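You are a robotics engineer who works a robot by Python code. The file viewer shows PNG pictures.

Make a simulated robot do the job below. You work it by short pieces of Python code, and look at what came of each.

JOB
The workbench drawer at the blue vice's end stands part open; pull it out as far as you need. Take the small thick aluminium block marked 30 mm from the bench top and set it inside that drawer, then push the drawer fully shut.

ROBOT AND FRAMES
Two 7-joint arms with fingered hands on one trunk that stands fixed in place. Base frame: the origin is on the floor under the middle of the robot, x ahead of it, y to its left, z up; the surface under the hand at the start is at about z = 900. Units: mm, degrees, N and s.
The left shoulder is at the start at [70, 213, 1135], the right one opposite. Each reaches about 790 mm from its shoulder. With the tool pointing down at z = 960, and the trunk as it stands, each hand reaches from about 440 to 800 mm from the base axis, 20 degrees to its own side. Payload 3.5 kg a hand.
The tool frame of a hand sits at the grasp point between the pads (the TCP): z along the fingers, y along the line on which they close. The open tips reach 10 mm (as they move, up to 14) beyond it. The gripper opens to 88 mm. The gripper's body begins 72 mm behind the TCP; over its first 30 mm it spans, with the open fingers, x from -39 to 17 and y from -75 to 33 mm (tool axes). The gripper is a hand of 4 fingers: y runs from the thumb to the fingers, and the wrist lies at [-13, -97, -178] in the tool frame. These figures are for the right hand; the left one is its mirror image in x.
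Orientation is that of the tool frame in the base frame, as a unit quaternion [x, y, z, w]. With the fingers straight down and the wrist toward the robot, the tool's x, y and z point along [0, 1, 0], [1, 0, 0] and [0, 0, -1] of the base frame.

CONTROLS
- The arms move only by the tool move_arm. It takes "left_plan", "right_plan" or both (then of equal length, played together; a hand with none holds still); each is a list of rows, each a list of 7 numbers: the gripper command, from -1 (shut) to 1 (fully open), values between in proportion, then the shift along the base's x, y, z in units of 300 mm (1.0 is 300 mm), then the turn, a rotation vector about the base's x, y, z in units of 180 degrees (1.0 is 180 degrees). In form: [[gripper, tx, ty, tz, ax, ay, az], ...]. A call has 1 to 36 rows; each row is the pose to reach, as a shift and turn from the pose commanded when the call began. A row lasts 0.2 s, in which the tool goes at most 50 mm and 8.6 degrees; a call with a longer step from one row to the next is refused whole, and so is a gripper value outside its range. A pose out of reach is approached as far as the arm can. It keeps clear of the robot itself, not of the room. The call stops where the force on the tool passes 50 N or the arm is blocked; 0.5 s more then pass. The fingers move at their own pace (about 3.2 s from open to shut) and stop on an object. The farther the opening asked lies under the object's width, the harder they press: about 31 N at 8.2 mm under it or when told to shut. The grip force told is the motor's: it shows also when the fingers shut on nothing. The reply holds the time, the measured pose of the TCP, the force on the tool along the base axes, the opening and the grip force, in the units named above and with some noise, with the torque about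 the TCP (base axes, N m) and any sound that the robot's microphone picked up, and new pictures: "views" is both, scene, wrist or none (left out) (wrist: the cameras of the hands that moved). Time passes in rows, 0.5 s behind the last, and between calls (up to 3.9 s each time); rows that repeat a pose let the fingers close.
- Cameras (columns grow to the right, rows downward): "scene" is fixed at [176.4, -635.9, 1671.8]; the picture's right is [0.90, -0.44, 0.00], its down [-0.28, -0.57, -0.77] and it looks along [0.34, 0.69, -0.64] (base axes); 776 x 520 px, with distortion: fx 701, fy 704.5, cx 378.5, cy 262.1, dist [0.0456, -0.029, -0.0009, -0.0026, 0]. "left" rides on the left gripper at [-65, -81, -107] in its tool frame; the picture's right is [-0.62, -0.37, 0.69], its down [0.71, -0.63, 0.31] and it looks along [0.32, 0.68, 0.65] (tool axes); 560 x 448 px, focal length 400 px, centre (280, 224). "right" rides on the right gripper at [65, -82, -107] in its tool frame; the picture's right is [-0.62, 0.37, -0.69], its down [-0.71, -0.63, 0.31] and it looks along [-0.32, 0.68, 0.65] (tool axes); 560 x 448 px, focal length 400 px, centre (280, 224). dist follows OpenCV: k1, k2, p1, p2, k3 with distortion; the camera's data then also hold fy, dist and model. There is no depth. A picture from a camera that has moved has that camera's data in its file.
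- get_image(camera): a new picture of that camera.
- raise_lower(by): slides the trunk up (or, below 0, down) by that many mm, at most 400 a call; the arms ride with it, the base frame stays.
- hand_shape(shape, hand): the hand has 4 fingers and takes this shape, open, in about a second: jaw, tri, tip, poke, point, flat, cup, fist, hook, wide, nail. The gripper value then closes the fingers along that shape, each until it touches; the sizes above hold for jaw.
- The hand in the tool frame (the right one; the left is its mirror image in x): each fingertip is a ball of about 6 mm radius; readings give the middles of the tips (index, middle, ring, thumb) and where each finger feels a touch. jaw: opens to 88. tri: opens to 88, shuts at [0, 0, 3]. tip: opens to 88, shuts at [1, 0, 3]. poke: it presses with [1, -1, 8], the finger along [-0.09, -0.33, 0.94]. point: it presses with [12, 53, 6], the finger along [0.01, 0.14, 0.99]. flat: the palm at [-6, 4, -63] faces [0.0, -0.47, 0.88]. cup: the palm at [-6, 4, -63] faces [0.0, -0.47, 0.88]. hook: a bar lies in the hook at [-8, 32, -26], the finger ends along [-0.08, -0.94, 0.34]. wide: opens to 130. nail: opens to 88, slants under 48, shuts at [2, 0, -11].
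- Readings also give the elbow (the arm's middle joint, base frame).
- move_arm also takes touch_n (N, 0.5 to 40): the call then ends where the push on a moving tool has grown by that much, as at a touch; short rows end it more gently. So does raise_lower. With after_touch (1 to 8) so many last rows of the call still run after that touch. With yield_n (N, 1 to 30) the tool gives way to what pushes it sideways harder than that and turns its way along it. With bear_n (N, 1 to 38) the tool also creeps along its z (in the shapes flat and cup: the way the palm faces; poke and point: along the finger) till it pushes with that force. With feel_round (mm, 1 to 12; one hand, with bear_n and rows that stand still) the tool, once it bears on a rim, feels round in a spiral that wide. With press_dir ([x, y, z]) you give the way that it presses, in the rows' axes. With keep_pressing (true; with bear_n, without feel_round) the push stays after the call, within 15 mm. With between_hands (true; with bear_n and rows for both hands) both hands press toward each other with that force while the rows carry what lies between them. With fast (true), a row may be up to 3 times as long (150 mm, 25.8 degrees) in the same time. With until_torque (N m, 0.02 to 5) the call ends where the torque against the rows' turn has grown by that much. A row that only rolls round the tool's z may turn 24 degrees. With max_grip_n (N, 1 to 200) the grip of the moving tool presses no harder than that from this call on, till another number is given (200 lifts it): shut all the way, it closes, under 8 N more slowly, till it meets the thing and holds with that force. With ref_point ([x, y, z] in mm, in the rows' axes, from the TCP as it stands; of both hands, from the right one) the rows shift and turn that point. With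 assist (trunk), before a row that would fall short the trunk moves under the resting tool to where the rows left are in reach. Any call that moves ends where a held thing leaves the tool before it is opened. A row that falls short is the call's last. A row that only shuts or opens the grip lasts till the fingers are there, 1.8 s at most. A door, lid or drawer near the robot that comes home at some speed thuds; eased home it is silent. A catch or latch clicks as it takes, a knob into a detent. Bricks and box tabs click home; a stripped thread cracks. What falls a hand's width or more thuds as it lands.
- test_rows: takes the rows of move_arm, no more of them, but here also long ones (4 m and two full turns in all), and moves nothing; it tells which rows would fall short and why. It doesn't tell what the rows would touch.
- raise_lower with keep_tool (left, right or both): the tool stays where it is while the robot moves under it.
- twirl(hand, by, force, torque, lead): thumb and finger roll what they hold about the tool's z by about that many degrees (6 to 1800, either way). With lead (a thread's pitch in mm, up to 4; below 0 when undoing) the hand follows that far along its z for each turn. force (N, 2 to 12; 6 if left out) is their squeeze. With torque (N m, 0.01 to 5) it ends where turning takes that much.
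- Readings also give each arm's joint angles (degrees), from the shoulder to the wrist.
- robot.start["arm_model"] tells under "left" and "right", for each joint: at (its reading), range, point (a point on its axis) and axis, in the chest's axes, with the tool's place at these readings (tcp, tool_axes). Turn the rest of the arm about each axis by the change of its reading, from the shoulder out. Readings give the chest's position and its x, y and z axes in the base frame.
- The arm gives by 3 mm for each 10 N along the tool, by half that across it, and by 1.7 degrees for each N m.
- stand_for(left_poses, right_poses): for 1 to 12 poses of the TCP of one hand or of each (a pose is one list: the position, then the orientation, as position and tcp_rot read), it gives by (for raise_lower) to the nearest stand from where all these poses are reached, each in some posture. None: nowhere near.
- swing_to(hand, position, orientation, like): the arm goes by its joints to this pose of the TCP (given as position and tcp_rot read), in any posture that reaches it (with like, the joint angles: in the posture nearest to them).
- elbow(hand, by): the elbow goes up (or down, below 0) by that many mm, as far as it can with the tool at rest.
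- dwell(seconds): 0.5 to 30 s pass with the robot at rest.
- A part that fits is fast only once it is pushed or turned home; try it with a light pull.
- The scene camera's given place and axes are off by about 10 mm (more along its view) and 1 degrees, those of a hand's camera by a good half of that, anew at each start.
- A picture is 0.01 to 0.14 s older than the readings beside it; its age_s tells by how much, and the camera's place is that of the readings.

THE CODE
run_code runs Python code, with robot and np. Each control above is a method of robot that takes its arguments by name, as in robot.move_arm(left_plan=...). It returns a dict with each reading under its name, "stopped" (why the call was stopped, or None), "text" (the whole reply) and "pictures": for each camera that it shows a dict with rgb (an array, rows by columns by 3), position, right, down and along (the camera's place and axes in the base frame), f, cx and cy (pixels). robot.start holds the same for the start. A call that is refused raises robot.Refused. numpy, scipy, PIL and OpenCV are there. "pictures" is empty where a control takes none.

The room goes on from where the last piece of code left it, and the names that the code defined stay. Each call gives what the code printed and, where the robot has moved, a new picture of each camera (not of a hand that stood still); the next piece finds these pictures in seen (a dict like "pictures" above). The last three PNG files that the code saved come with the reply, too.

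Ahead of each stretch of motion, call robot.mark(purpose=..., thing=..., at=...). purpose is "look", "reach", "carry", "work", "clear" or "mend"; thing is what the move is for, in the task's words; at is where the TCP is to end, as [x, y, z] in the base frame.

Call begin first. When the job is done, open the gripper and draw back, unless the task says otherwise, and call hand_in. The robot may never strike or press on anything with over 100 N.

Request:
begin()

```text
The code runs in /workdir/runs/start0.
clock: 0.0
left_position: [475.9, 292.9, 1203.3]
left_tcp_rot: [0.707, 0.707, 0.0, -0.001]
left_wrist_force: [0.4, 0.1, -0.8]
left_wrist_torque: [-0.03, 0.02, 0.01]
left_grip_width: 87.6
left_finger_force: 0.0
left_shape: jaw
left_fingertips: [[-5.0, 49.3, 1.9], [8.4, 49.9, 2.6], [22.8, 50.0, -0.4], [0.1, -50.3, 0.9]]
left_joint angles: [168.6, 42.6, 42.4, 98.9, 68.9, -26.3, -41.3]
left_elbow: [138.9, 395.7, 1353.0]
right_position: [525.8, -122.1, 1195.5]
right_tcp_rot: [0.708, 0.706, 0.0, 0.001]
right_wrist_force: [-0.5, 0.5, -0.1]
right_wrist_torque: [0.02, -0.01, 0.0]
right_grip_width: 87.6
right_finger_force: 0.1
right_shape: jaw
right_fingertips: [[5.1, 49.1, 1.9], [-9.6, 50.6, 3.6], [-23.4, 49.5, 0.0], [0.1, -50.9, 0.4]]
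right_joint angles: [157.9, 16.4, 48.0, 91.0, 57.1, -28.8, -17.9]
right_elbow: [198.8, -276.7, 1396.9]
trunk travel left (down, up): [-698.0, 142.0]
chest position: [2.7, 1.5, 1134.4]
chest axes: [[1.0, -0.0004, -0.0025], [0.0004, 1.0, -0.0007], [0.0025, 0.0007, 1.0]]
at 0 s; pictures: scene, right, left
```

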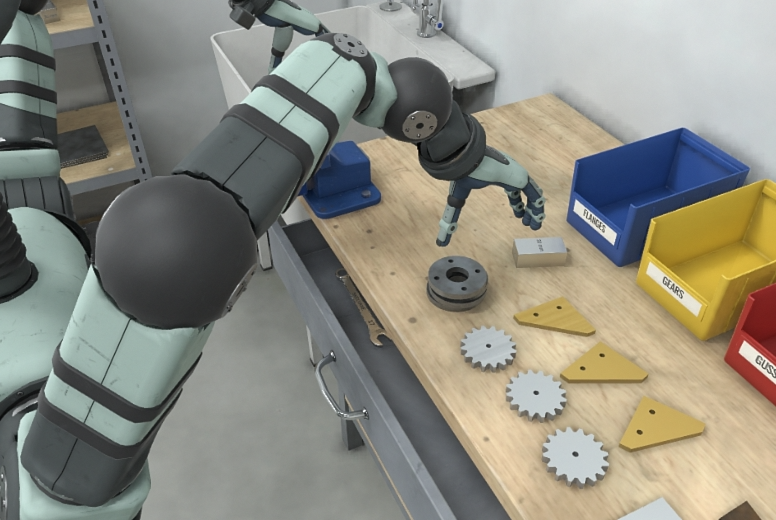

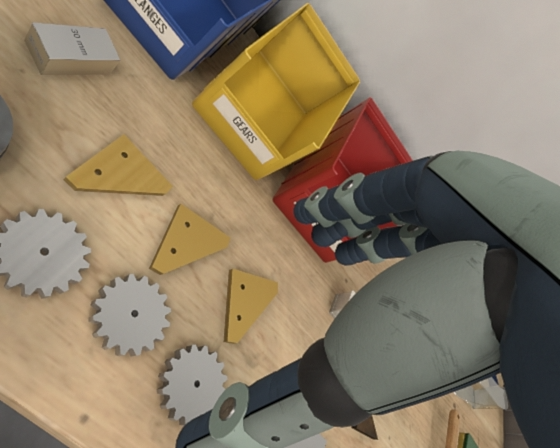

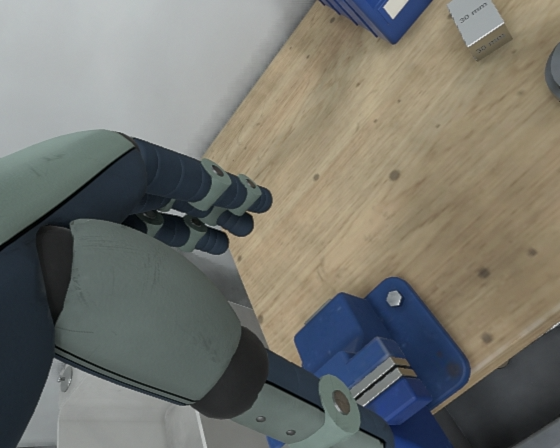

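```python
import cv2, json
from PIL import Image
s=robot.start
print(s.keys())
for k,v in s['pictures'].items():
    print(k,{a:b for a,b in v.items() if a!='rgb'})
print(s['arm_model'])
P0=s['pictures']
for k,v in P0.items():
    im=Image.fromarray(v['rgb']); im=im.resize((im.width*2,im.height*2),Image.LANCZOS); im.save(f'{k}0.png')
```

```text
dict_keys(['stopped', 'text', 'clock', 'left_position', 'left_tcp_rot', 'left_wrist_force', 'left_wrist_torque', 'left_grip_width', 'left_finger_force', 'left_shape', 'left_fingertips', 'left_joint angles', 'left_elbow', 'right_position', 'right_tcp_rot', 'right_wrist_force', 'right_wrist_torque', 'right_grip_width', 'right_finger_force', 'right_shape', 'right_fingertips', 'right_joint angles', 'right_elbow', 'trunk travel left (down, up)', 'chest position', 'chest axes', 'pictures', 'arm_model'])
scene {'position': array([ 176.4, -635.9, 1671.8]), 'right': array([ 0.8974, -0.4412,  0.    ]), 'down': array([-0.2812, -0.572 , -0.7705]), 'along': array([ 0.3399,  0.6915, -0.6374]), 'f': 701.0, 'cx': 378.5, 'cy': 262.1, 'fy': 704.5, 'dist': array([ 0.0456, -0.029 , -0.0009, -0.0026,  0.    ]), 'model': 'radial', 'age_s': 0.067}
right {'position': array([ 445.9,  -57.3, 1303.2]), 'right': array([ 0.3681, -0.6194,  0.6934]), 'down': array([-0.6318, -0.7137, -0.3021]), 'along': array([ 0.682 , -0.3269, -0.6542]), 'f': 399.6, 'cx': 280.0, 'cy': 224.0, 'age_s': 0.026}
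left {'position': array([ 394.7,  227.4, 1310.2]), 'right': array([-0.3693, -0.6202, -0.6921]), 'down': array([-0.63  ,  0.7146, -0.3043]), 'along': array([ 0.6832,  0.3236, -0.6546]), 'f': 399.6, 'cx': 280.0, 'cy': 224.0, 'age_s': 0.053}
{'left': {'at': [168.57, 42.58, 42.42, 98.89, 68.88, -26.3, -41.31], 'range': [[-66.0, 170.0], [-23.0, 147.0], [-147.0, 147.0], [2.0, 144.0], [-84.0, 84.0], [-115.0, 115.0], [-172.0, 172.0]], 'point': [[67.1, 144.6, 0.4], [67.1, 212.0, 0.5], [79.9, 271.9, 64.5], [133.2, 397.2, 222.5], [314.0, 282.3, 286.0], [372.4, 303.5, 249.0], [405.7, 303.6, 205.2]], 'axis': [[0.0, -1.0, -0.0007], [-0.9807, -0.0001, 0.1957], [-0.1441, -0.6761, -0.7226], [0.5638, 0.544, -0.6214], [0.268, 0.5912, 0.7607], [0.5256, -0.7514, 0.3988], [-0.605, -0.0006, 0.7962]], 'slides': [False, False, False, False, False, False, False], 'tcp': [470.0, 291.1, 71.5], 'tool_axes': [[0.0, 1.0, 0.0008], [1.0, 0.0, 0.0041], [0.0041, 0.0008, -1.0]]}, 'right': {'at': [157.9, 16.38, 48.01, 90.98, 57.11, -28.82, -17.92], 'range': [[-66.0, 170.0], [-23.0, 147.0], [-147.0, 147.0], [2.0, 144.0], [-84.0, 84.0], [-115.0, 115.0], [-172.0, 172.0]], 'point': [[67.1, -146.2, 0.2], [67.1, -213.7, 0.2], [98.9, -238.8, 78.9], [193.2, -276.5, 261.1], [357.4, -125.3, 271.2], [422.2, -136.1, 240.9], [455.5, -136.1, 197.1]], 'axis': [[0.0, -1.0, -0.0007], [0.9274, 0.0003, -0.374], [0.3588, -0.2827, 0.8896], [-0.6187, 0.6415, 0.4534], [-0.3707, 0.2705, -0.8885], [-0.2456, -0.9511, -0.1871], [0.6061, 0.0, -0.7954]], 'slides': [False, False, False, False, False, False, False], 'tcp': [520.0, -123.4, 63.6], 'tool_axes': [[0.0009, 1.0, 0.0006], [1.0, -0.0009, 0.0054], [0.0054, 0.0006, -1.0]]}}
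at 0 s; pictures: scene0.png, right0.png, left0.png
```

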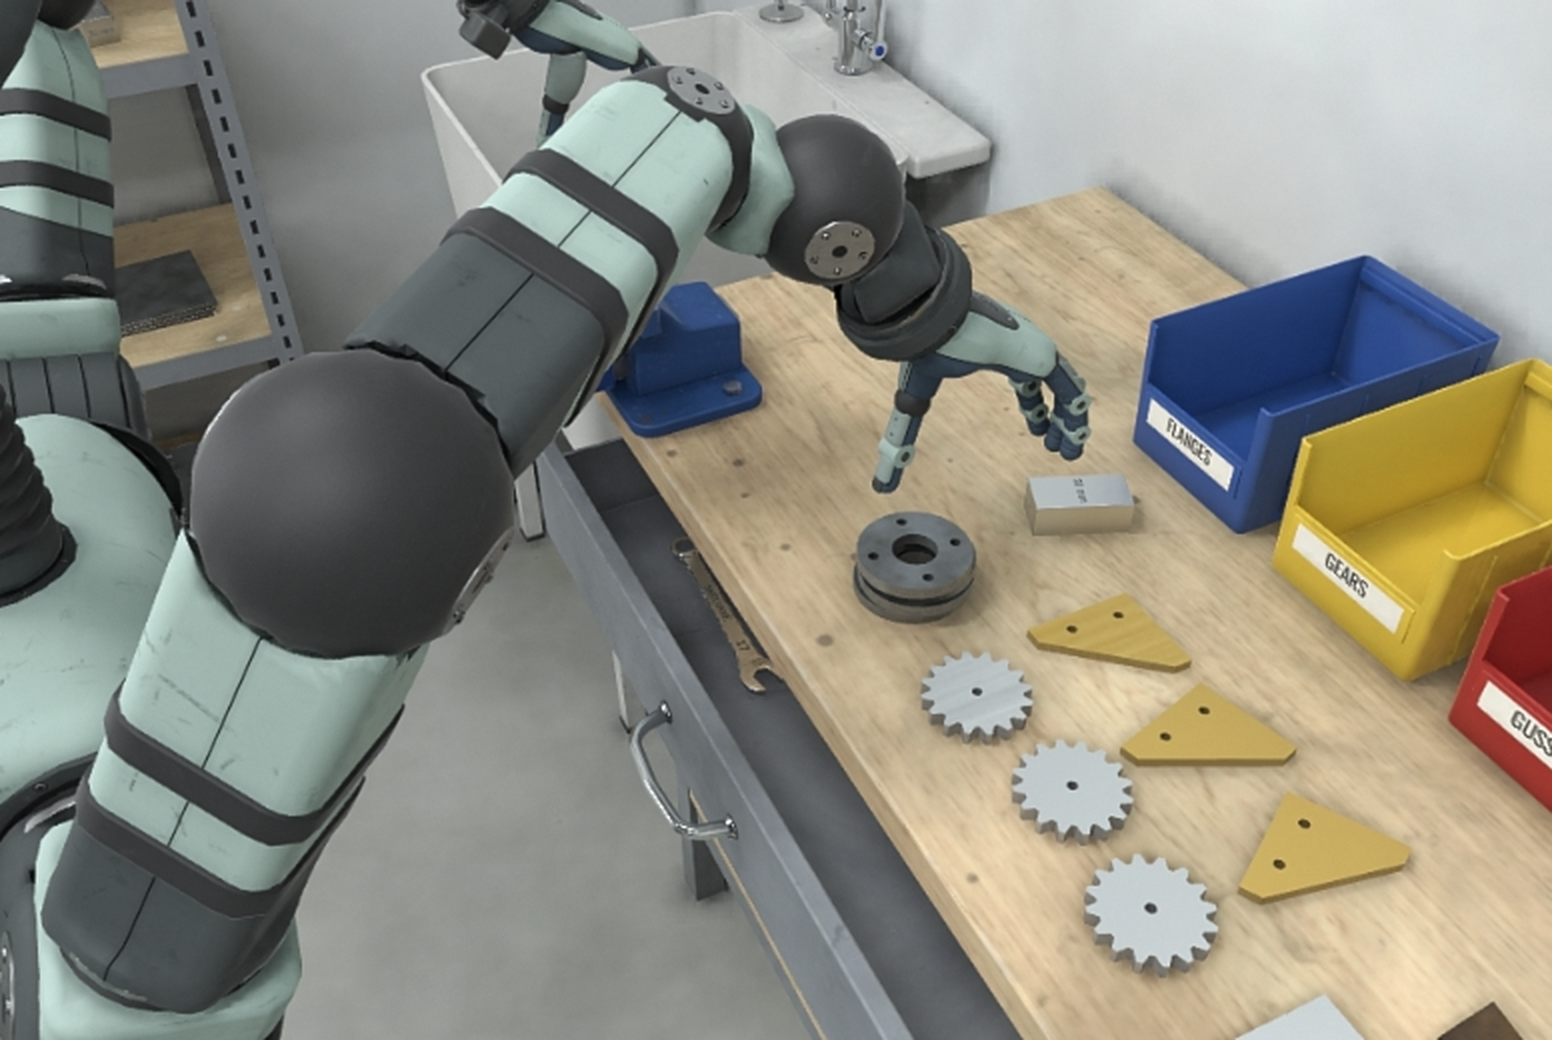

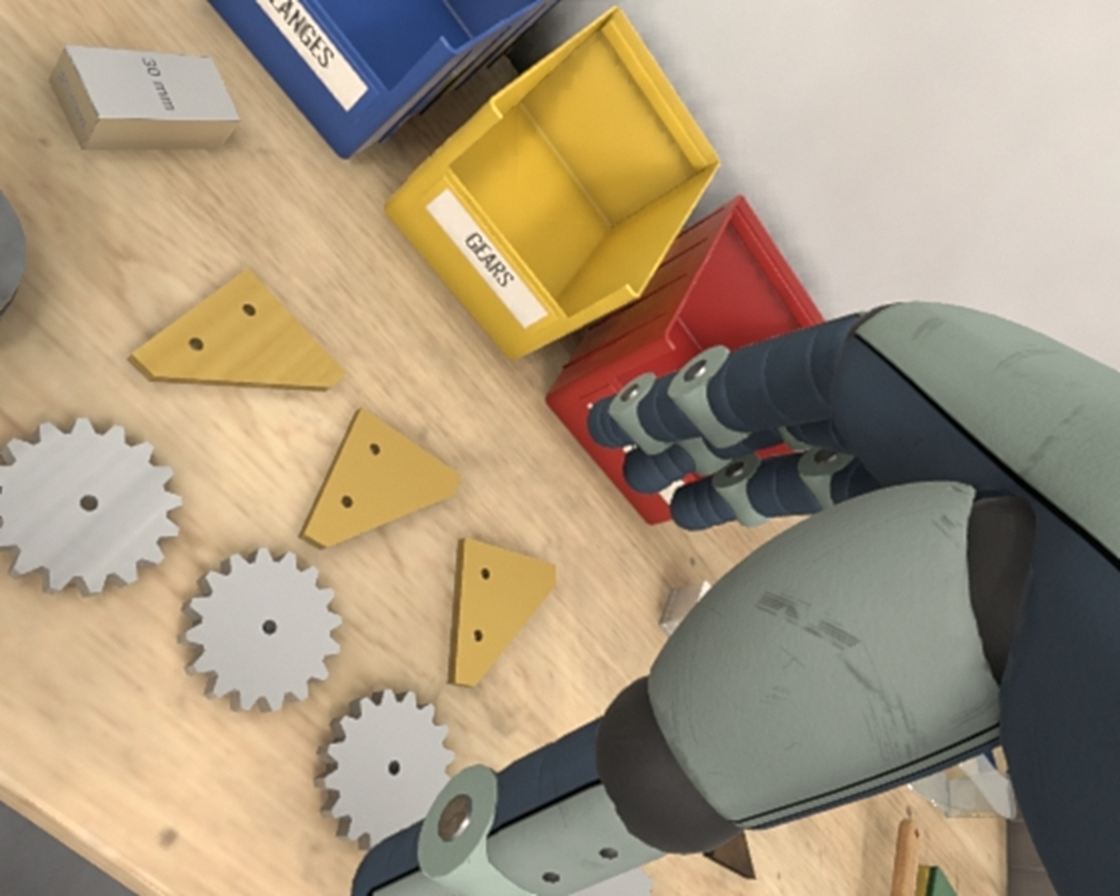

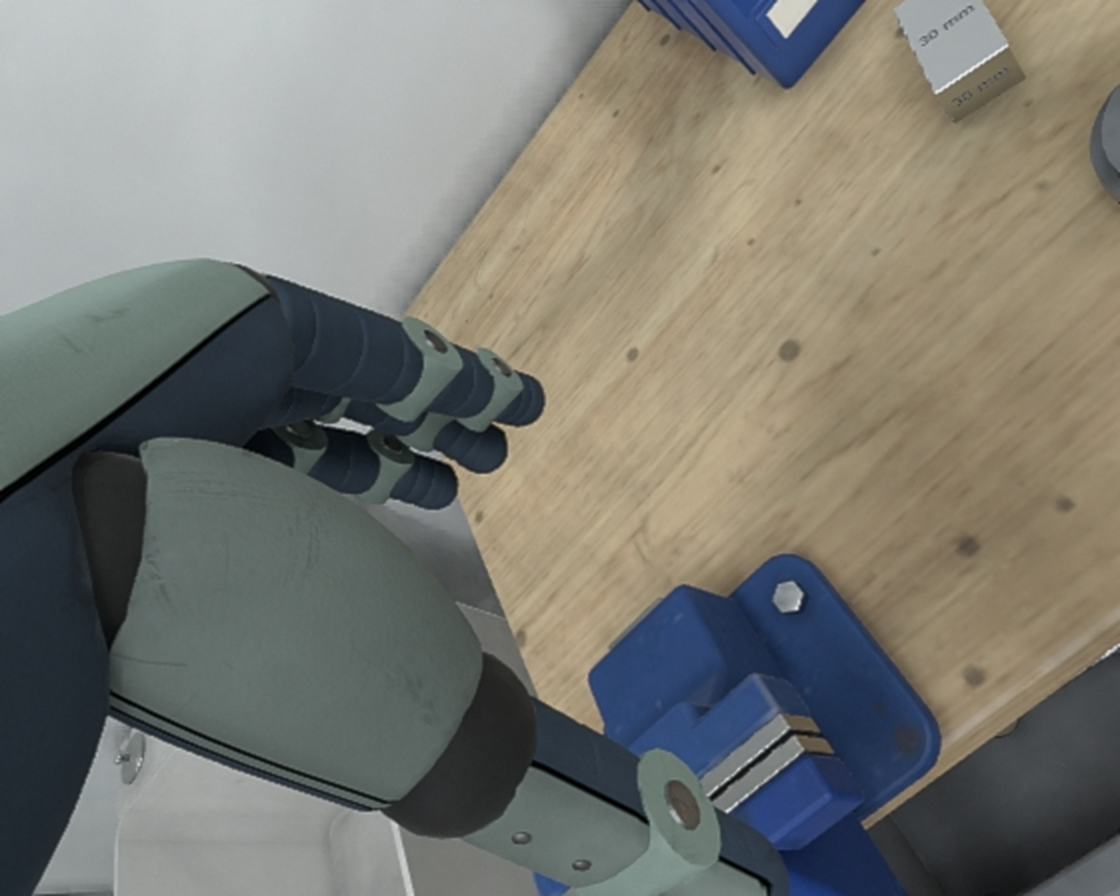

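```python
from scipy.spatial.transform import Rotation as Rot
from PIL import ImageDraw
def ray(c,u,v):
    if 'dist' in c:
        K=np.array([[c['f'],0,c['cx']],[0,c.get('fy',c['f']),c['cy']],[0,0,1]])
        x,y=cv2.undistortPoints(np.array([[[u,v]]],float),K,np.array(c['dist']))[0,0]
    else:
        x,y=(u-c['cx'])/c['f'],(v-c['cy'])/c['f']
    d=x*np.array(c['right'])+y*np.array(c['down'])+np.array(c['along'])
    return np.array(c['position'],float),d/np.linalg.norm(d)
def onplane(c,u,v,val,ax=2):
    o,d=ray(c,u,v); return o+d*(val-o[ax])/d[ax]
def proj(c,p):
    q=np.array(p,float)-c['position']; X=np.array([q@c['right'],q@c['down'],q@c['along']])
    if 'dist' in c:
        K=np.array([[c['f'],0,c['cx']],[0,c.get('fy',c['f']),c['cy']],[0,0,1]])
        return cv2.projectPoints(X[None],np.zeros(3),np.zeros(3),K,np.array(c['dist']))[0][0,0]
    return np.array([c['cx']+c['f']*X[0]/X[2],c['cy']+c['f']*X[1]/X[2]])
def tri(obs):
    A=np.zeros((3,3));b=np.zeros(3);rs=[ray(*o) for o in obs]
    for o,d in rs:
        M=np.eye(3)-np.outer(d,d);A+=M;b+=M@o
    p=np.linalg.solve(A,b)
    return p,[round(float(np.linalg.norm(np.cross(p-o,d))),1) for o,d in rs]
def crop(c,x0,y0,x1,y1,sc,name,step=10,gain=1,pts=()):
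    a=np.clip(c['rgb'].astype(float)*gain,0,255).astype(np.uint8)
    im=Image.fromarray(a).crop((x0,y0,x1,y1)).resize(((x1-x0)*sc,(y1-y0)*sc),Image.BICUBIC)
    d=ImageDraw.Draw(im)
    for x in range((x0//step+1)*step,x1,step):
        X=(x-x0+.5)*sc; d.line([X,0,X,8],fill=(255,0,0)); d.text((X+2,8),str(x),fill=(255,0,0))
    for y in range((y0//step+1)*step,y1,step):
        Y=(y-y0+.5)*sc; d.line([0,Y,8,Y],fill=(255,0,0)); d.text((10,Y-4),str(y),fill=(255,0,0))
    for p in pts:
        u,v=proj(c,p);X=(u-x0+.5)*sc;Y=(v-y0+.5)*sc; d.ellipse([X-2,Y-2,X+2,Y+2],fill=(0,255,0))
    im.save(name)
np.set_printoptions(precision=1,suppress=True)
crop(P0['scene'],490,220,590,280,10,'a.png')
crop(P0['right'],15,10,135,90,9,'b.png')
crop(P0['left'],430,0,530,70,10,'c.png')
```

```text
at 0 s; pictures: a.png, b.png, c.png
```

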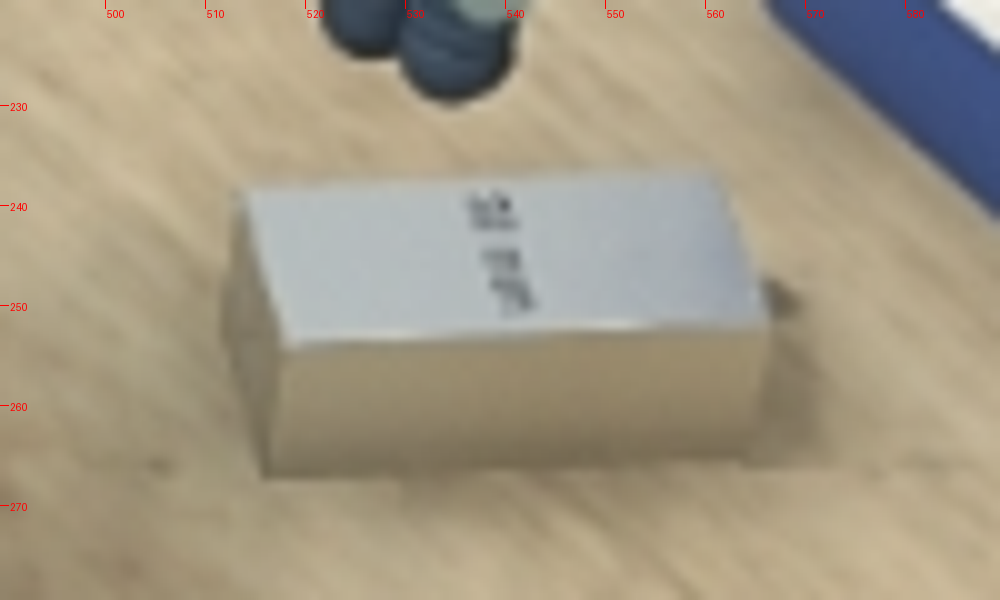

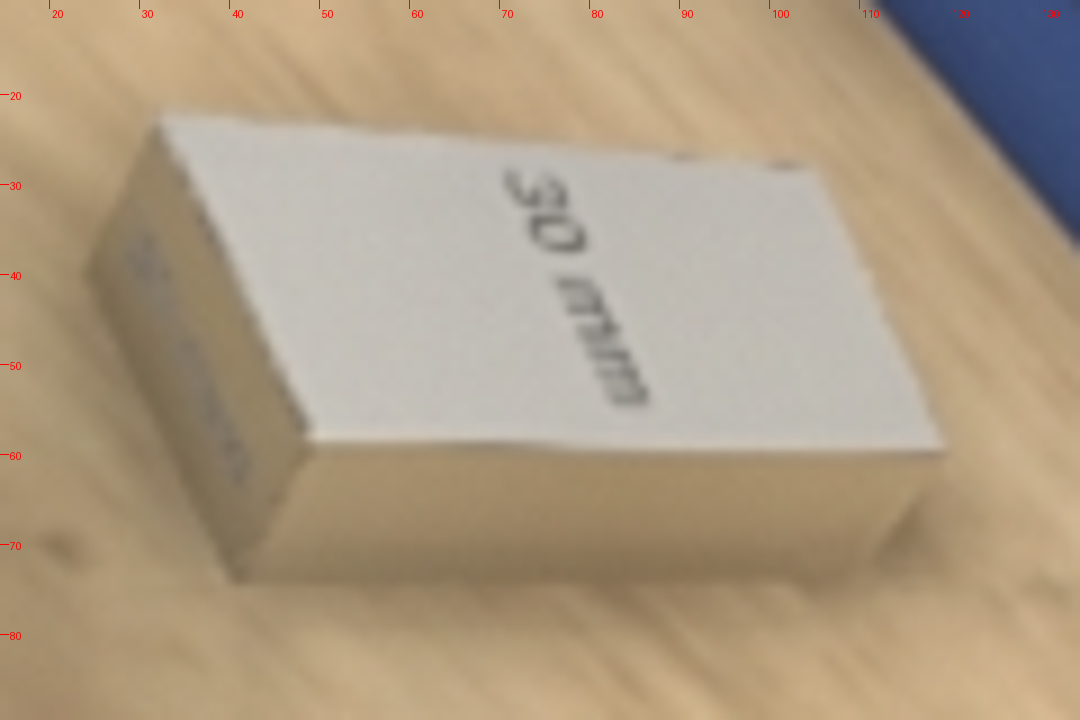

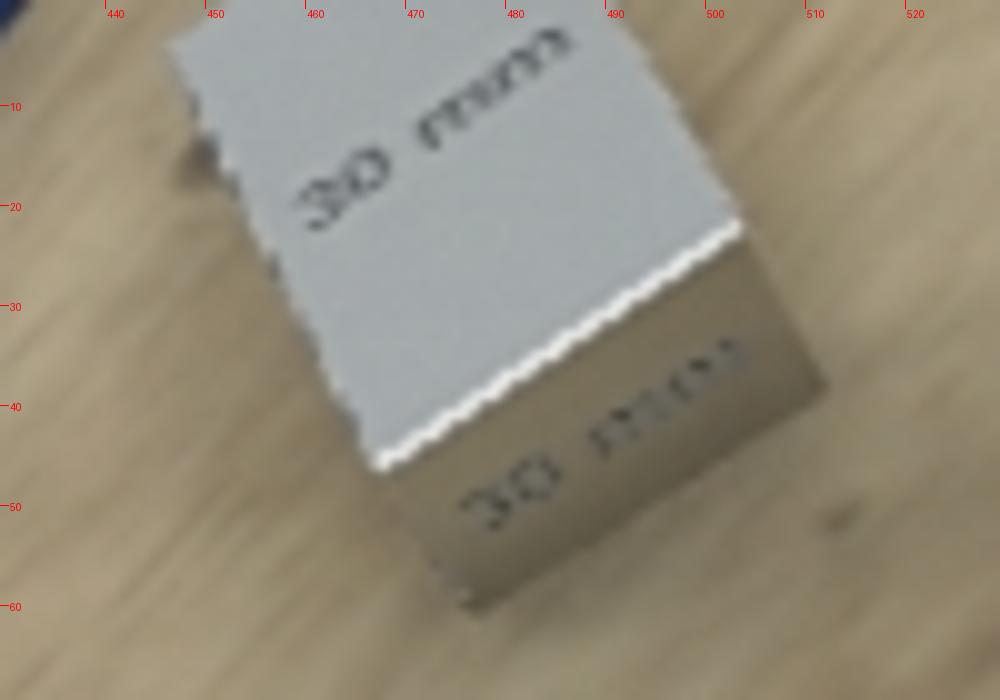

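```python
crop(P0['scene'],295,330,405,440,9,'a.png')
crop(P0['scene'],250,170,410,360,6,'b.png',gain=1.4)
crop(P0['scene'],330,380,530,520,6,'c.png',gain=1.4)
```

```text
at 0 s; pictures: a.png, b.png, c.png
```

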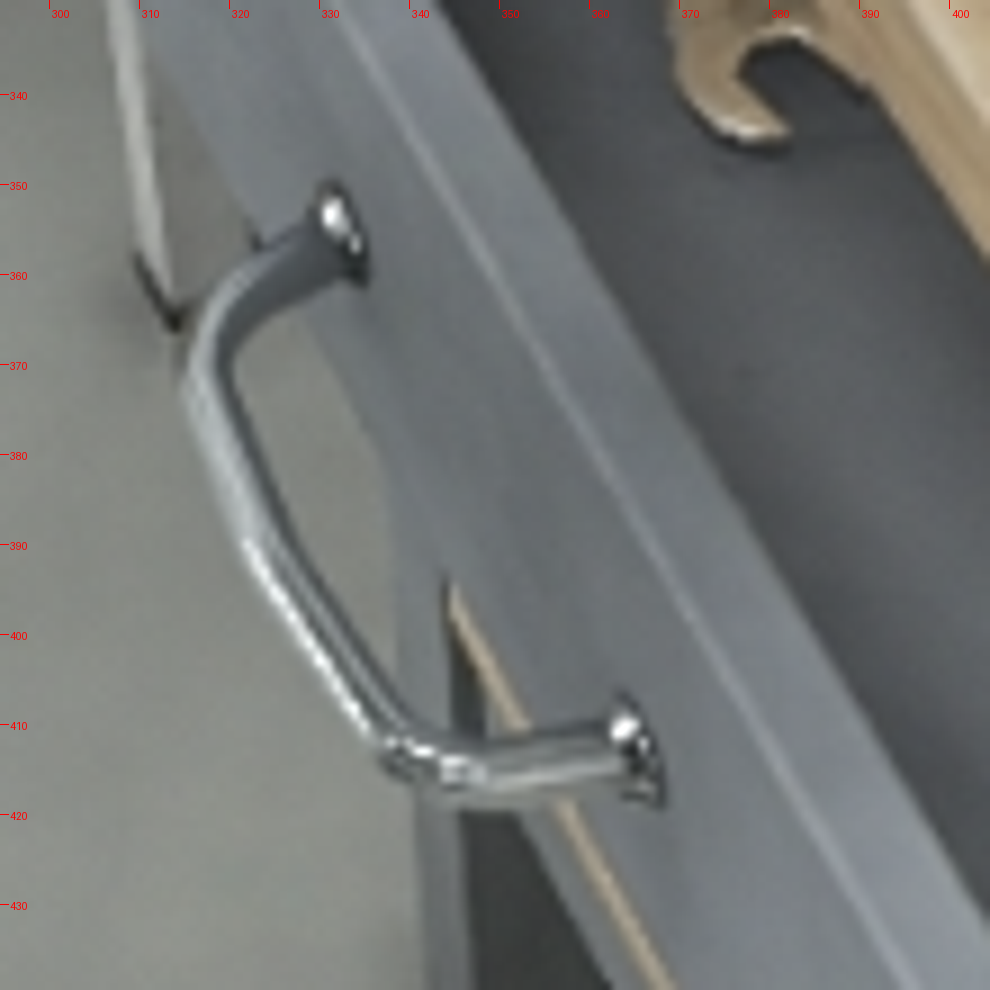

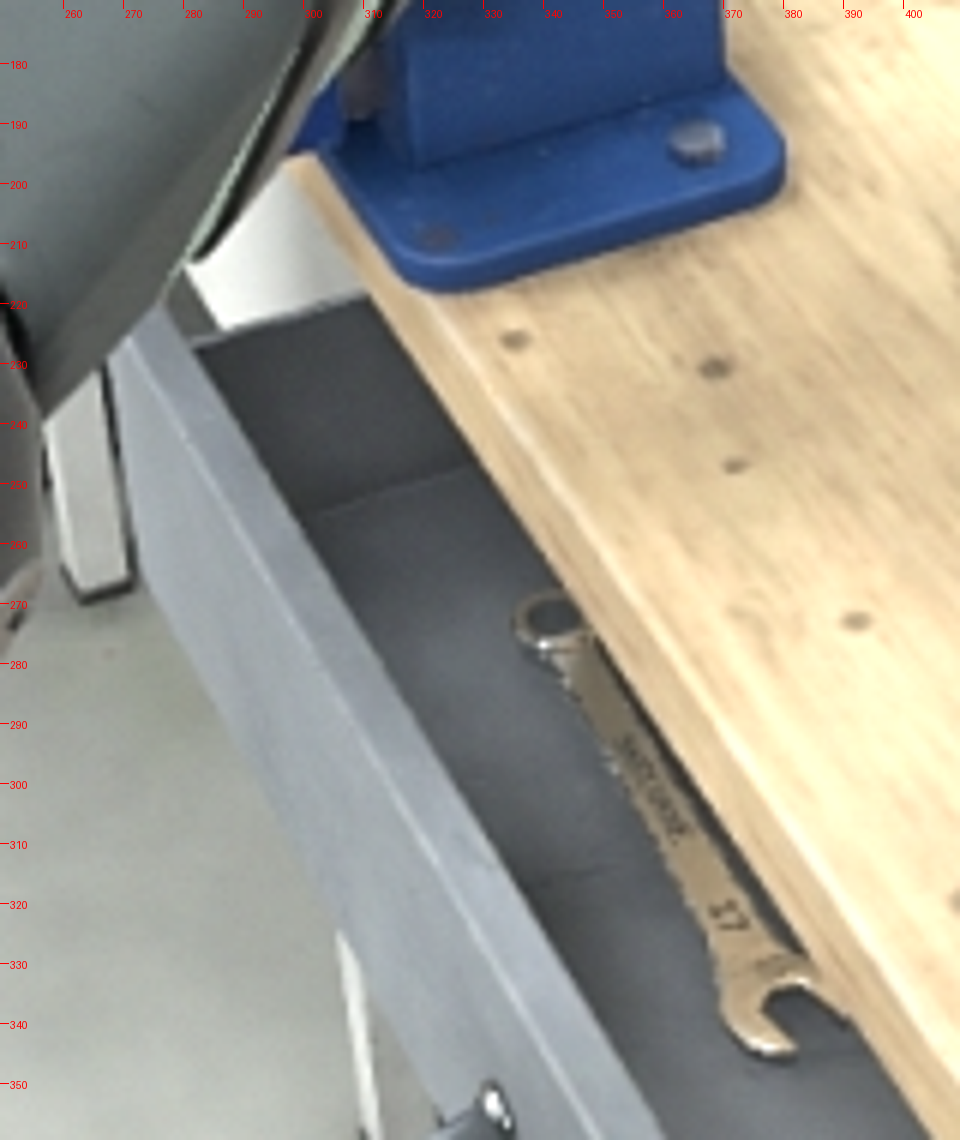

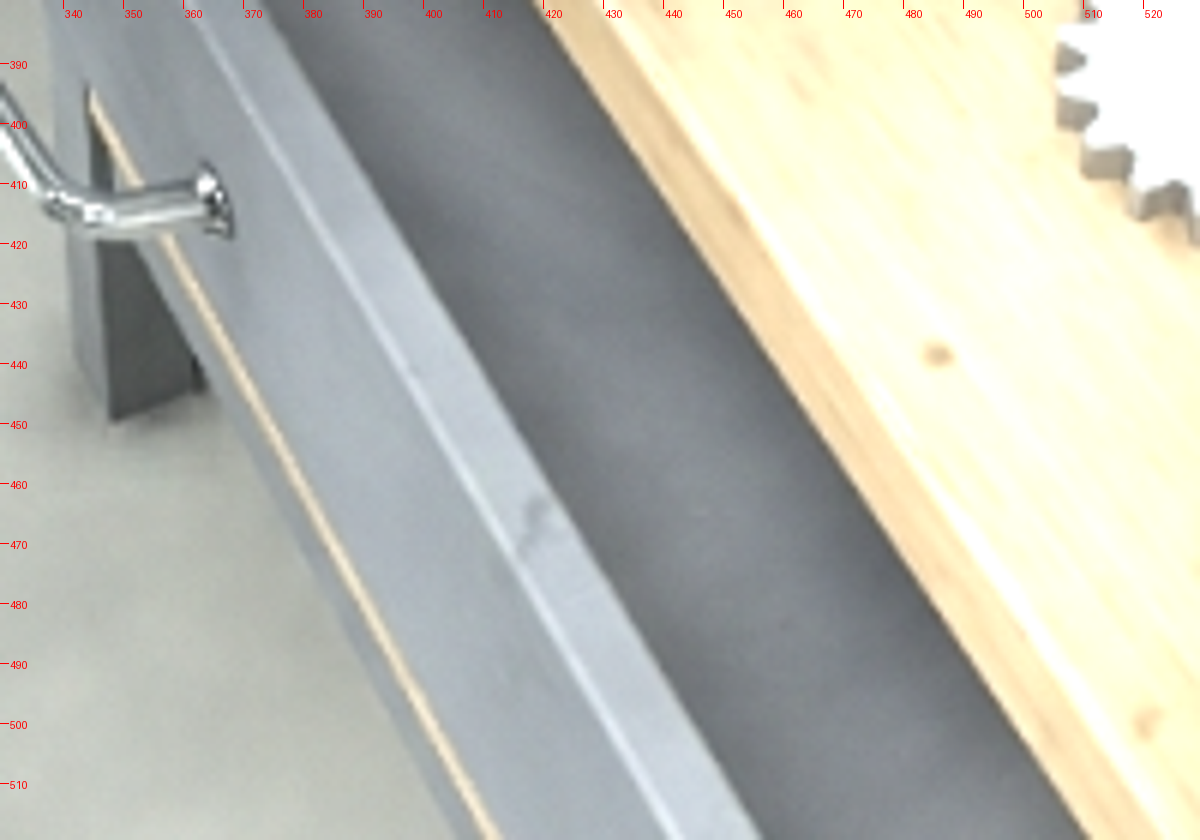

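```python
from scipy.optimize import least_squares
def blob(c,u,v,r=5):
    g=c['rgb'].astype(float).mean(2)
    for _ in range(3):
        x0,y0=int(round(u)),int(round(v))
        w=g[y0-r:y0+r+1,x0-r:x0+r+1]
        bg=np.median(np.r_[w[0],w[-1],w[:,0],w[:,-1]]); m=np.clip(bg-w-0.35*(bg-w.min()),0,None)
        yy,xx=np.mgrid[-r:r+1,-r:r+1]; u=x0+(m*xx).sum()/m.sum(); v=y0+(m*yy).sum()/m.sum()
    return (u,v)
S,R_,L=P0['scene'],P0['right'],P0['left']
pts={'A':dict(scene=(513.6,238.3),right=(32.3,22.3),left=(466.7,46.3)),
'B':dict(scene=(518,254),right=(49.3,58.3),left=(503.6,22)),
'C':dict(scene=(566.5,251.7),right=(119.5,59.5)),
'D':dict(scene=(561,236.5),right=(105,28.2),left=(446.2,4)),
'A0':dict(right=(24,40),left=(477,61)),
'B0':dict(scene=(516,267.3),right=(40.3,74.3),left=(512.2,38.3)),
'bolt':dict(scene=(365.5,192.3),left=(394,298))}
bl={'k1':dict(scene=(335.3,226),left=(487,338)),'k2':dict(scene=(368.7,230.5),left=(483.5,272.5)),'k3':dict(scene=(372,247),left=(532,252)),'k4':dict(scene=(485.8,438.5),right=(84,418.5)),
'g1':dict(scene=(488,345.5),right=(44.3,251.3)),'g2':dict(scene=(535.8,392.8),right=(134.5,313.5)),'g3':dict(scene=(575,454),right=(196.7,383.7)),
'h1':dict(scene=(535.7,314.2),right=(97.7,171.8)),'h2':dict(scene=(558.7,307.2),right=(124.2,154.7)),'h3':dict(scene=(582.5,368),right=(173.2,250.5)),'h4':dict(scene=(601.7,355),right=(187.2,224.2)),'h5':dict(scene=(639.5,431.7),right=(238.7,317.7)),'h6':dict(scene=(651.7,411.7),right=(242.5,286.7))}
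for k,v in bl.items():
    pts[k]={c:blob(P0[c],*uv,r=5 if c=='scene' else 8) for c,uv in v.items()}
for k,v in pts.items(): print(k,*tri([(P0[c],*uv) for c,uv in v.items()]))
def tipsW(r,h):
    return np.array(r[h+'_position'])+Rot.from_quat(r[h+'_tcp_rot']).apply(np.array(r[h+'_fingertips']))
crop(S,420,180,560,260,8,'a.png',pts=tipsW(s,'right'))
crop(R_,160,180,400,448,4,'b.png',pts=tipsW(s,'right'),step=20)
crop(L,400,290,560,448,6,'c.png',gain=1.6)
```

```text
A [765.8 102.1 937.8] [29.0, 15.0, 16.2]
B [749.1  65.6 937.9] [28.4, 14.6, 16.2]
C [852.8  50.4 917.8] [20.1, 20.1]
D [841.2  70.4 935.9] [28.8, 15.8, 16.5]
A0 [741.3 103.1 915. ] [2.2, 2.2]
B0 [748.3  65.4 910.2] [29.1, 14.8, 16.3]
bolt [609.  342.4 938. ] [22.8, 22.8]
k1 [526.3 296.6 924.4] [21.8, 21.8]
k2 [575.9 260.7 918.1] [22.4, 22.4]
k3 [561.6 217.9 917.6] [22.2, 22.2]
k4 [ 530.1 -192.   910.9] [18.5, 18.5]
g1 [613.7 -65.9 923.4] [19.5, 19.5]
g2 [ 626.8 -166.3  918.4] [19.2, 19.2]
g3 [ 613.5 -267.8  917.5] [18.7, 18.7]
h1 [721.4 -38.3 910.9] [20.1, 20.1]
h2 [765.8 -40.4 906.8] [20.2, 20.2]
h3 [ 716.6 -157.2  910.3] [19.6, 19.6]
h4 [ 759.3 -149.8  907.8] [19.6, 19.6]
h5 [ 713.2 -276.8  910.2] [19.1, 19.1]
h6 [ 751.6 -259.6  908.9] [19.3, 19.3]
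at 0 s; pictures: a.png, b.png, c.png
```

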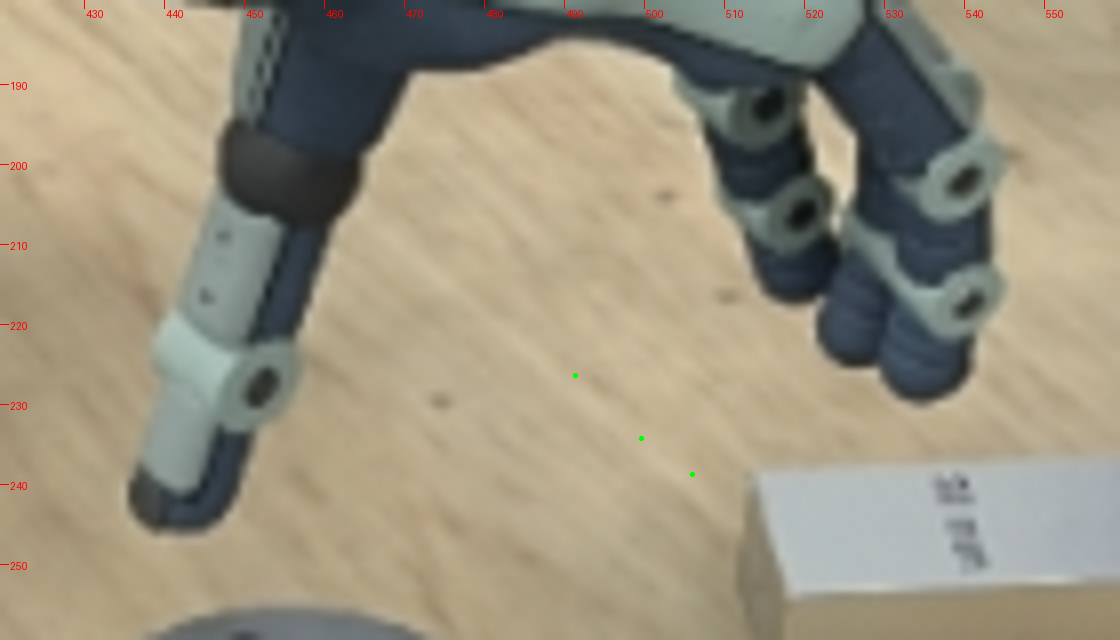

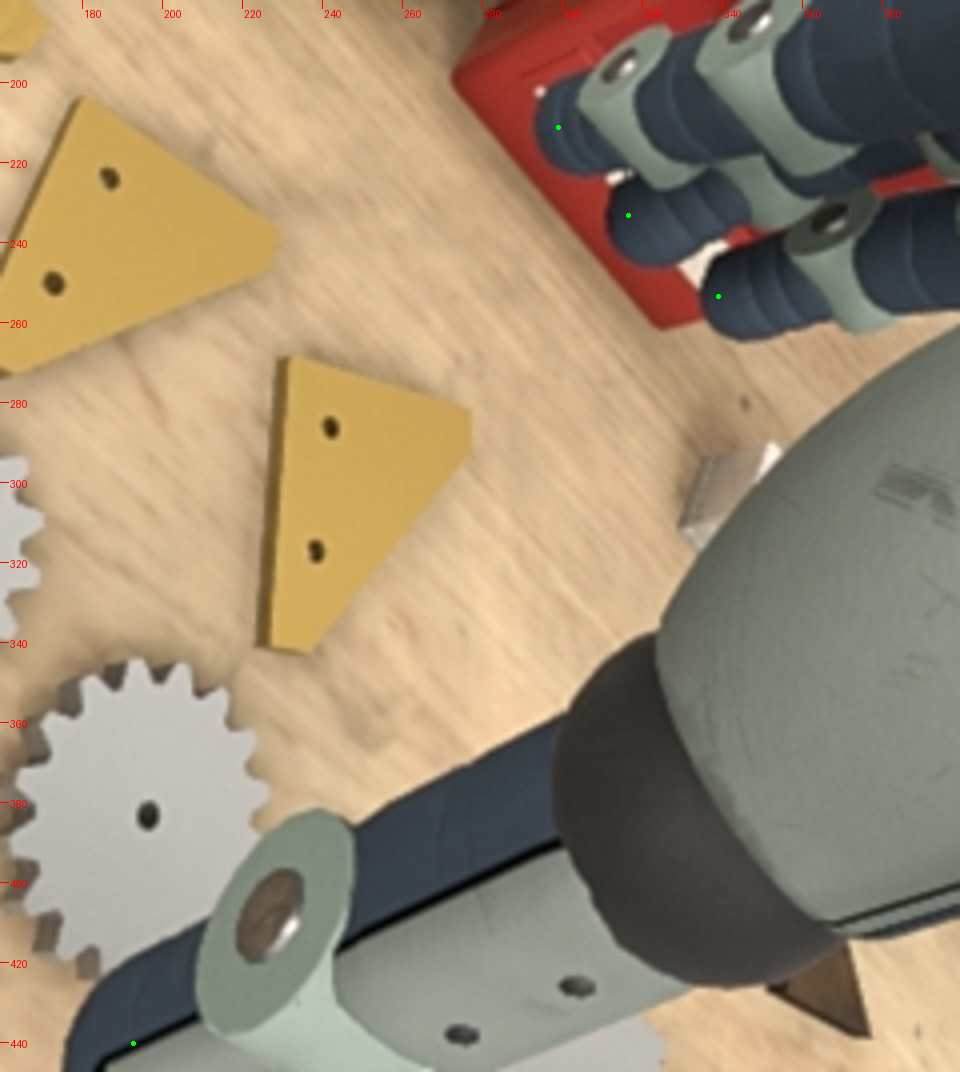

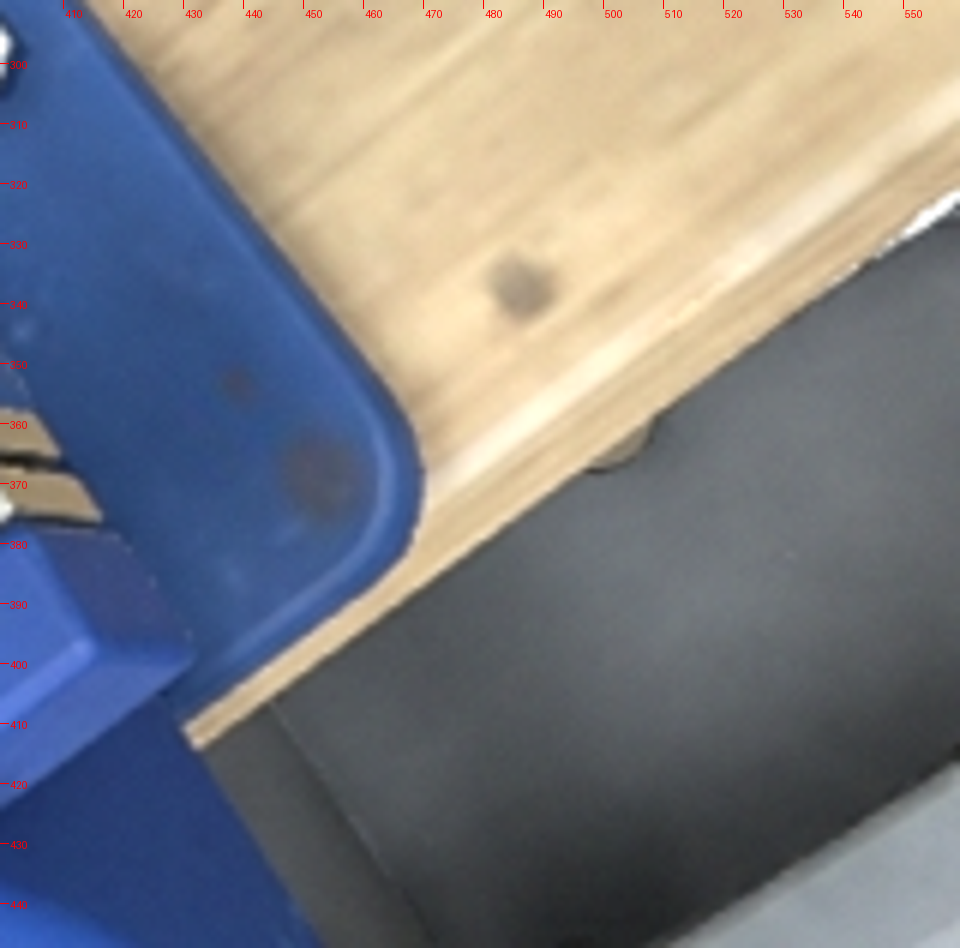

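```python
def corr(c,x):
    c=dict(c); M=np.array([c['right'],c['down'],c['along']],float).T
    c['position']=np.array(c['position'],float)+M@x[:3]
    M=M@Rot.from_rotvec(np.radians(x[3:6])).as_matrix()
    c['right'],c['down'],c['along']=M.T
    return c
views={k:(k,P0[k]) for k in P0}
tw=tipsW(s,'right'); tl=tipsW(s,'left')
known=[('scene',tw[0],(519,212),1.5),('scene',tw[1],(527,220),1.5),('scene',tw[2],(534.5,224.5),1.5),('scene',tw[3],(442,241),1.5),
 ('right',tw[0],(304,211),4),('right',tw[1],(322,234),4),('right',tw[2],(345,253),4),
 ('left',tl[0],(261,200),4),('left',tl[1],(243,224),4),('left',tl[2],(218,242),4)]
flat={'k1':0,'k2':0,'k3':0,'k4':0,'A0':0,'B0':0,'A':30,'B':30,'C':30,'D':30}
cams=['scene','right','left']
def BA(zprior=(900,10)):
    names=list(pts)
    X0=np.array([tri([(views[c][1],*uv) for c,uv in pts[k].items()])[0] for k in names])
    def res(x):
        cx={c:x[6*i:6*i+6] for i,c in enumerate(cams)}; zt=x[18]; X=x[19:].reshape(-1,3)
        V={k:corr(v[1],cx[v[0]]) for k,v in views.items()}
        r=[cx['scene']/[10,10,15,1,1,1],cx['right']/[4,4,5,.6,.6,.6],cx['left']/[4,4,5,.6,.6,.6],[(zt-zprior[0])/zprior[1]]]
        for k,p in zip(names,X):
            for c,uv in pts[k].items(): r.append((proj(V[c],p)-uv)/0.6)
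            if k in flat: r.append([(p[2]-zt-flat[k])/0.5])
        for c,p,uv,sg in known: r.append((proj(V[c],p)-uv)/sg)
        return np.concatenate(r)
    o=least_squares(res,np.r_[np.zeros(18),900,X0.ravel()])
    x=o.x
    return {c:x[6*i:6*i+6] for i,c in enumerate(cams)},x[18],dict(zip(names,x[19:].reshape(-1,3))),o
CX,zt,X,o=BA()
print(CX,zt,o.cost,np.abs(o.fun).max())
for k in X: print(k,X[k])
Sc,Rc,Lc=[corr(P0[c],CX[c]) for c in cams]
print('bench edge top',[onplane(Sc,u,v,zt) for u,v in [(323,220),(343,250),(430,382),(525,518)]],[onplane(Lc,u,v,zt) for u,v in [(475,368),(558,306)]])
for z in (870,860,850):
  print('bench bottom',z,[onplane(Sc,u,v,z) for u,v in [(311,218.5),(404,359),(419,380),(511,519)]],[onplane(Lc,u,v,z) for u,v in [(432,414),(545,332)]])
for z in (860,850,840,830):
  print('front top inner',z,[onplane(Sc,u,v,z) for u,v in [(281,227.5),(343,330),(456.5,519)]],[onplane(Lc,u,v,z) for u,v in [(510,447),(559,415.5)]])
  print('front top outer',z,[onplane(Sc,u,v,z) for u,v in [(270,228),(332,330),(442,519)]])
```

```text
{'scene': array([-9.7, -2.1, 10.5, -1.1, -1.4,  0.5]), 'right': array([-2. ,  0.5,  1.5,  0.1, -0. , -0.4]), 'left': array([-0.2,  2.8,  5. , -0.4, -0.5, -0.1])} 899.3055235692273 6.647927359861818 1.3627899906405094
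A [752.1 109.5 929.2]
B [736.2  73.4 929.2]
C [808.9  42.4 929.3]
D [824.6  78.1 929.3]
A0 [752.1 109.4 899.3]
B0 [736.5  73.4 899.5]
bolt [592.8 354.5 920.5]
k1 [512.4 311.7 899.3]
k2 [560.6 272.5 899.3]
k3 [546.4 228.9 899.3]
k4 [ 514.1 -188.4  899.3]
g1 [596.7 -61.1 911.1]
g2 [ 608.5 -161.7  910.9]
g3 [ 595.9 -262.3  911.4]
h1 [696.8 -36.3 907.9]
h2 [737.2 -39.4 907.4]
h3 [ 693.5 -152.5  907.4]
h4 [ 733.3 -145.2  907.1]
h5 [ 691.8 -269.6  907.3]
h6 [ 728.  -252.2  907.1]
bench edge top [array([500. , 338.8, 899.3]), array([499. , 244.9, 899.3]), array([494.3, -74.5, 899.3]), array([ 496.9, -301.3,  899.3])] [array([498.7, 338.1, 899.3]), array([498.2, 248.1, 899.3])]
bench bottom 870 [array([494.2, 390.1, 870. ]), array([492.7,   2.4, 870. ]), array([494.1, -43.1, 870. ]), array([ 493.4, -282.7,  870. ])] [array([496.2, 411.3, 870. ]), array([495. , 273.7, 870. ])]
bench bottom 860 [array([498.2, 402.8, 860. ]), array([496.8,  10.2, 860. ]), array([498.1, -35.9, 860. ]), array([ 497.4, -278.4,  860. ])] [array([498.5, 415.4, 860. ]), array([497.3, 274.6, 860. ])]
bench bottom 850 [array([502.2, 415.5, 850. ]), array([500.8,  18.1, 850. ]), array([502.1, -28.6, 850. ]), array([ 501.4, -274.1,  850. ])] [array([500.8, 419.6, 850. ]), array([499.5, 275.6, 850. ])]
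front top inner 860 [array([437.8, 402.4, 860. ]), array([437.7, 107.4, 860. ]), array([ 437.3, -249.1,  860. ])] [array([439.9, 368.5, 860. ]), array([439.8, 315.9, 860. ])]
front top outer 860 [array([418.9, 410.3, 860. ]), array([422. , 115.3, 860. ]), array([ 421.3, -241.2,  860. ])]
front top inner 850 [array([441.1, 415.1, 850. ]), array([440.9, 116.5, 850. ]), array([ 440.6, -244.4,  850. ])] [array([440.9, 371.5, 850. ]), array([440.8, 317.8, 850. ])]
front top outer 850 [array([422. , 423.1, 850. ]), array([425.1, 124.4, 850. ]), array([ 424.4, -236.5,  850. ])]
front top inner 840 [array([444.4, 427.8, 840. ]), array([444.2, 125.5, 840. ]), array([ 443.9, -239.8,  840. ])] [array([441.9, 374.6, 840. ]), array([441.7, 319.7, 840. ])]
front top outer 840 [array([425. , 435.9, 840. ]), array([428.2, 133.6, 840. ]), array([ 427.5, -231.8,  840. ])]
front top inner 830 [array([447.7, 440.5, 830. ]), array([447.5, 134.6, 830. ]), array([ 447.2, -235.2,  830. ])] [array([442.9, 377.7, 830. ]), array([442.7, 321.6, 830. ])]
front top outer 830 [array([428.1, 448.8, 830. ]), array([431.3, 142.7, 830. ]), array([ 430.6, -227. ,  830. ])]
at 0 s; pictures: none, as the robot has not moved
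```

```python
print('feet',[onplane(Sc,u,v,423,0) for u,v in [(332.5,355.3),(365.5,412.7)]])
zh=np.mean([onplane(Sc,u,v,423,0)[2] for u,v in [(332.5,355.3),(365.5,412.7)]])
print('bar',[onplane(Sc,u,v,zh) for u,v in [(323,361),(317.8,369),(319.5,379),(324.5,391),(331,401),(338,412),(347,416),(355,414)]])
print('front bottom',[onplane(Sc,u,v,423,0) for u,v in [(273,265),(306,325),(345,394),(413,519)]])
for z in (790,780,770,760,750):
    print(z,[onplane(Sc,u,v,z) for u,v in [(302,255),(327,247)]],[onplane(Lc,u,v,z) for u,v in [(445,406.5),(472,447)]])
print('wall top',[onplane(Sc,u,v,415,1) for u,v in [(283,227.5),(311,219)]])
print('spanner',[onplane(Sc,u,v,775) for u,v in [(341,268),(335,273),(380,345),(391,339),(369,335)]],onplane(Lc,501,368,775))
print('vice',[onplane(Lc,u,v,980) for u,v in [(431,400),(405,424)]],[onplane(Lc,u,v,920) for u,v in [(430,411),(453,447)]])
bc=(X['A']+X['B']+X['C']+X['D'])/4; print(bc, np.linalg.norm(X['A']-X['B']),np.linalg.norm(X['A']-X['D']),np.degrees(np.arctan2(*(X['D']+X['C']-X['A']-X['B'])[[1,0]])))
print('flange',[onplane(Sc,u,v,925) for u,v in [(457,274),(428,276),(487,276)]])
print('blue bin',[onplane(Sc,u,v,900) for u,v in [(567,220),(620,266)]],onplane(Rc,172,79,900),onplane(Lc,394,44,900))
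print('bin top',tri([(Sc,632,204),(Rc,221,18)]))
import inspect
print([m for m in dir(robot) if not m.startswith('_')])
```

```text
feet [array([423. , 127.5, 787.7]), array([423. ,  -5. , 790.2])]
bar [array([403.8, 122. , 789. ]), array([389.8, 109.9, 789. ]), array([384.6,  89.2, 789. ]), array([382.6,  63. , 789. ]), array([384.4,  40.2, 789. ]), array([386.,  16., 789.]), array([395.5,   3. , 789. ]), array([407.9,   0.9, 789. ])]
front bottom [array([423. , 450.9, 735.5]), array([423. , 264.3, 733.7]), array([423. ,  81.3, 738.6]), array([ 423. , -163.7,  734.6])]
790 [array([468.4, 390.7, 790. ]), array([521. , 391.2, 790. ])] [array([512.7, 424.9, 790. ]), array([465.1, 425.4, 790. ])]
780 [array([471.8, 402.3, 780. ]), array([525. , 402.8, 780. ])] [array([514.9, 428.6, 780. ]), array([466.4, 429.2, 780. ])]
770 [array([475.2, 413.8, 770. ]), array([529. , 414.4, 770. ])] [array([517.2, 432.4, 770. ]), array([467.7, 433. , 770. ])]
760 [array([478.5, 425.4, 760. ]), array([533., 426., 760.])] [array([519.4, 436.1, 760. ]), array([469.1, 436.7, 760. ])]
750 [array([481.9, 436.9, 750. ]), array([537. , 437.5, 750. ])] [array([521.7, 439.9, 750. ]), array([470.4, 440.5, 750. ])]
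wall top [array([444.9, 415. , 848.7]), array([502. , 415. , 849.3])]
spanner [array([527.1, 337.4, 775. ]), array([511.1, 329.3, 775. ]), array([508.5, 123.4, 775. ]), array([531.5, 127.4, 775. ]), array([501.4, 153.1, 775. ])] [513.7 346.5 775. ]
vice [array([479.1, 360.2, 980. ]), array([476.7, 390.2, 980. ])] [array([487.7, 390.7, 920. ]), array([455.3, 391. , 920. ])]
[780.5  75.8 929.2] 39.50605013235286 78.98170843436193 -23.276273841629646
flange [array([626.1,  79.4, 925. ]), array([582.9,  95.9, 925. ]), array([665.8,  54. , 925. ])]
blue bin [array([888.2, 139.3, 900. ]), array([889.3,  -0.3, 900. ])] [888.4  -1.9 900. ] [888.3 138.5 900. ]
bin top (array([ 885.8,    5.5, 1022.1]), [0.0, 0.0])
['Refused', 'start']
at 0 s; pictures: none, as the robot has not moved
```

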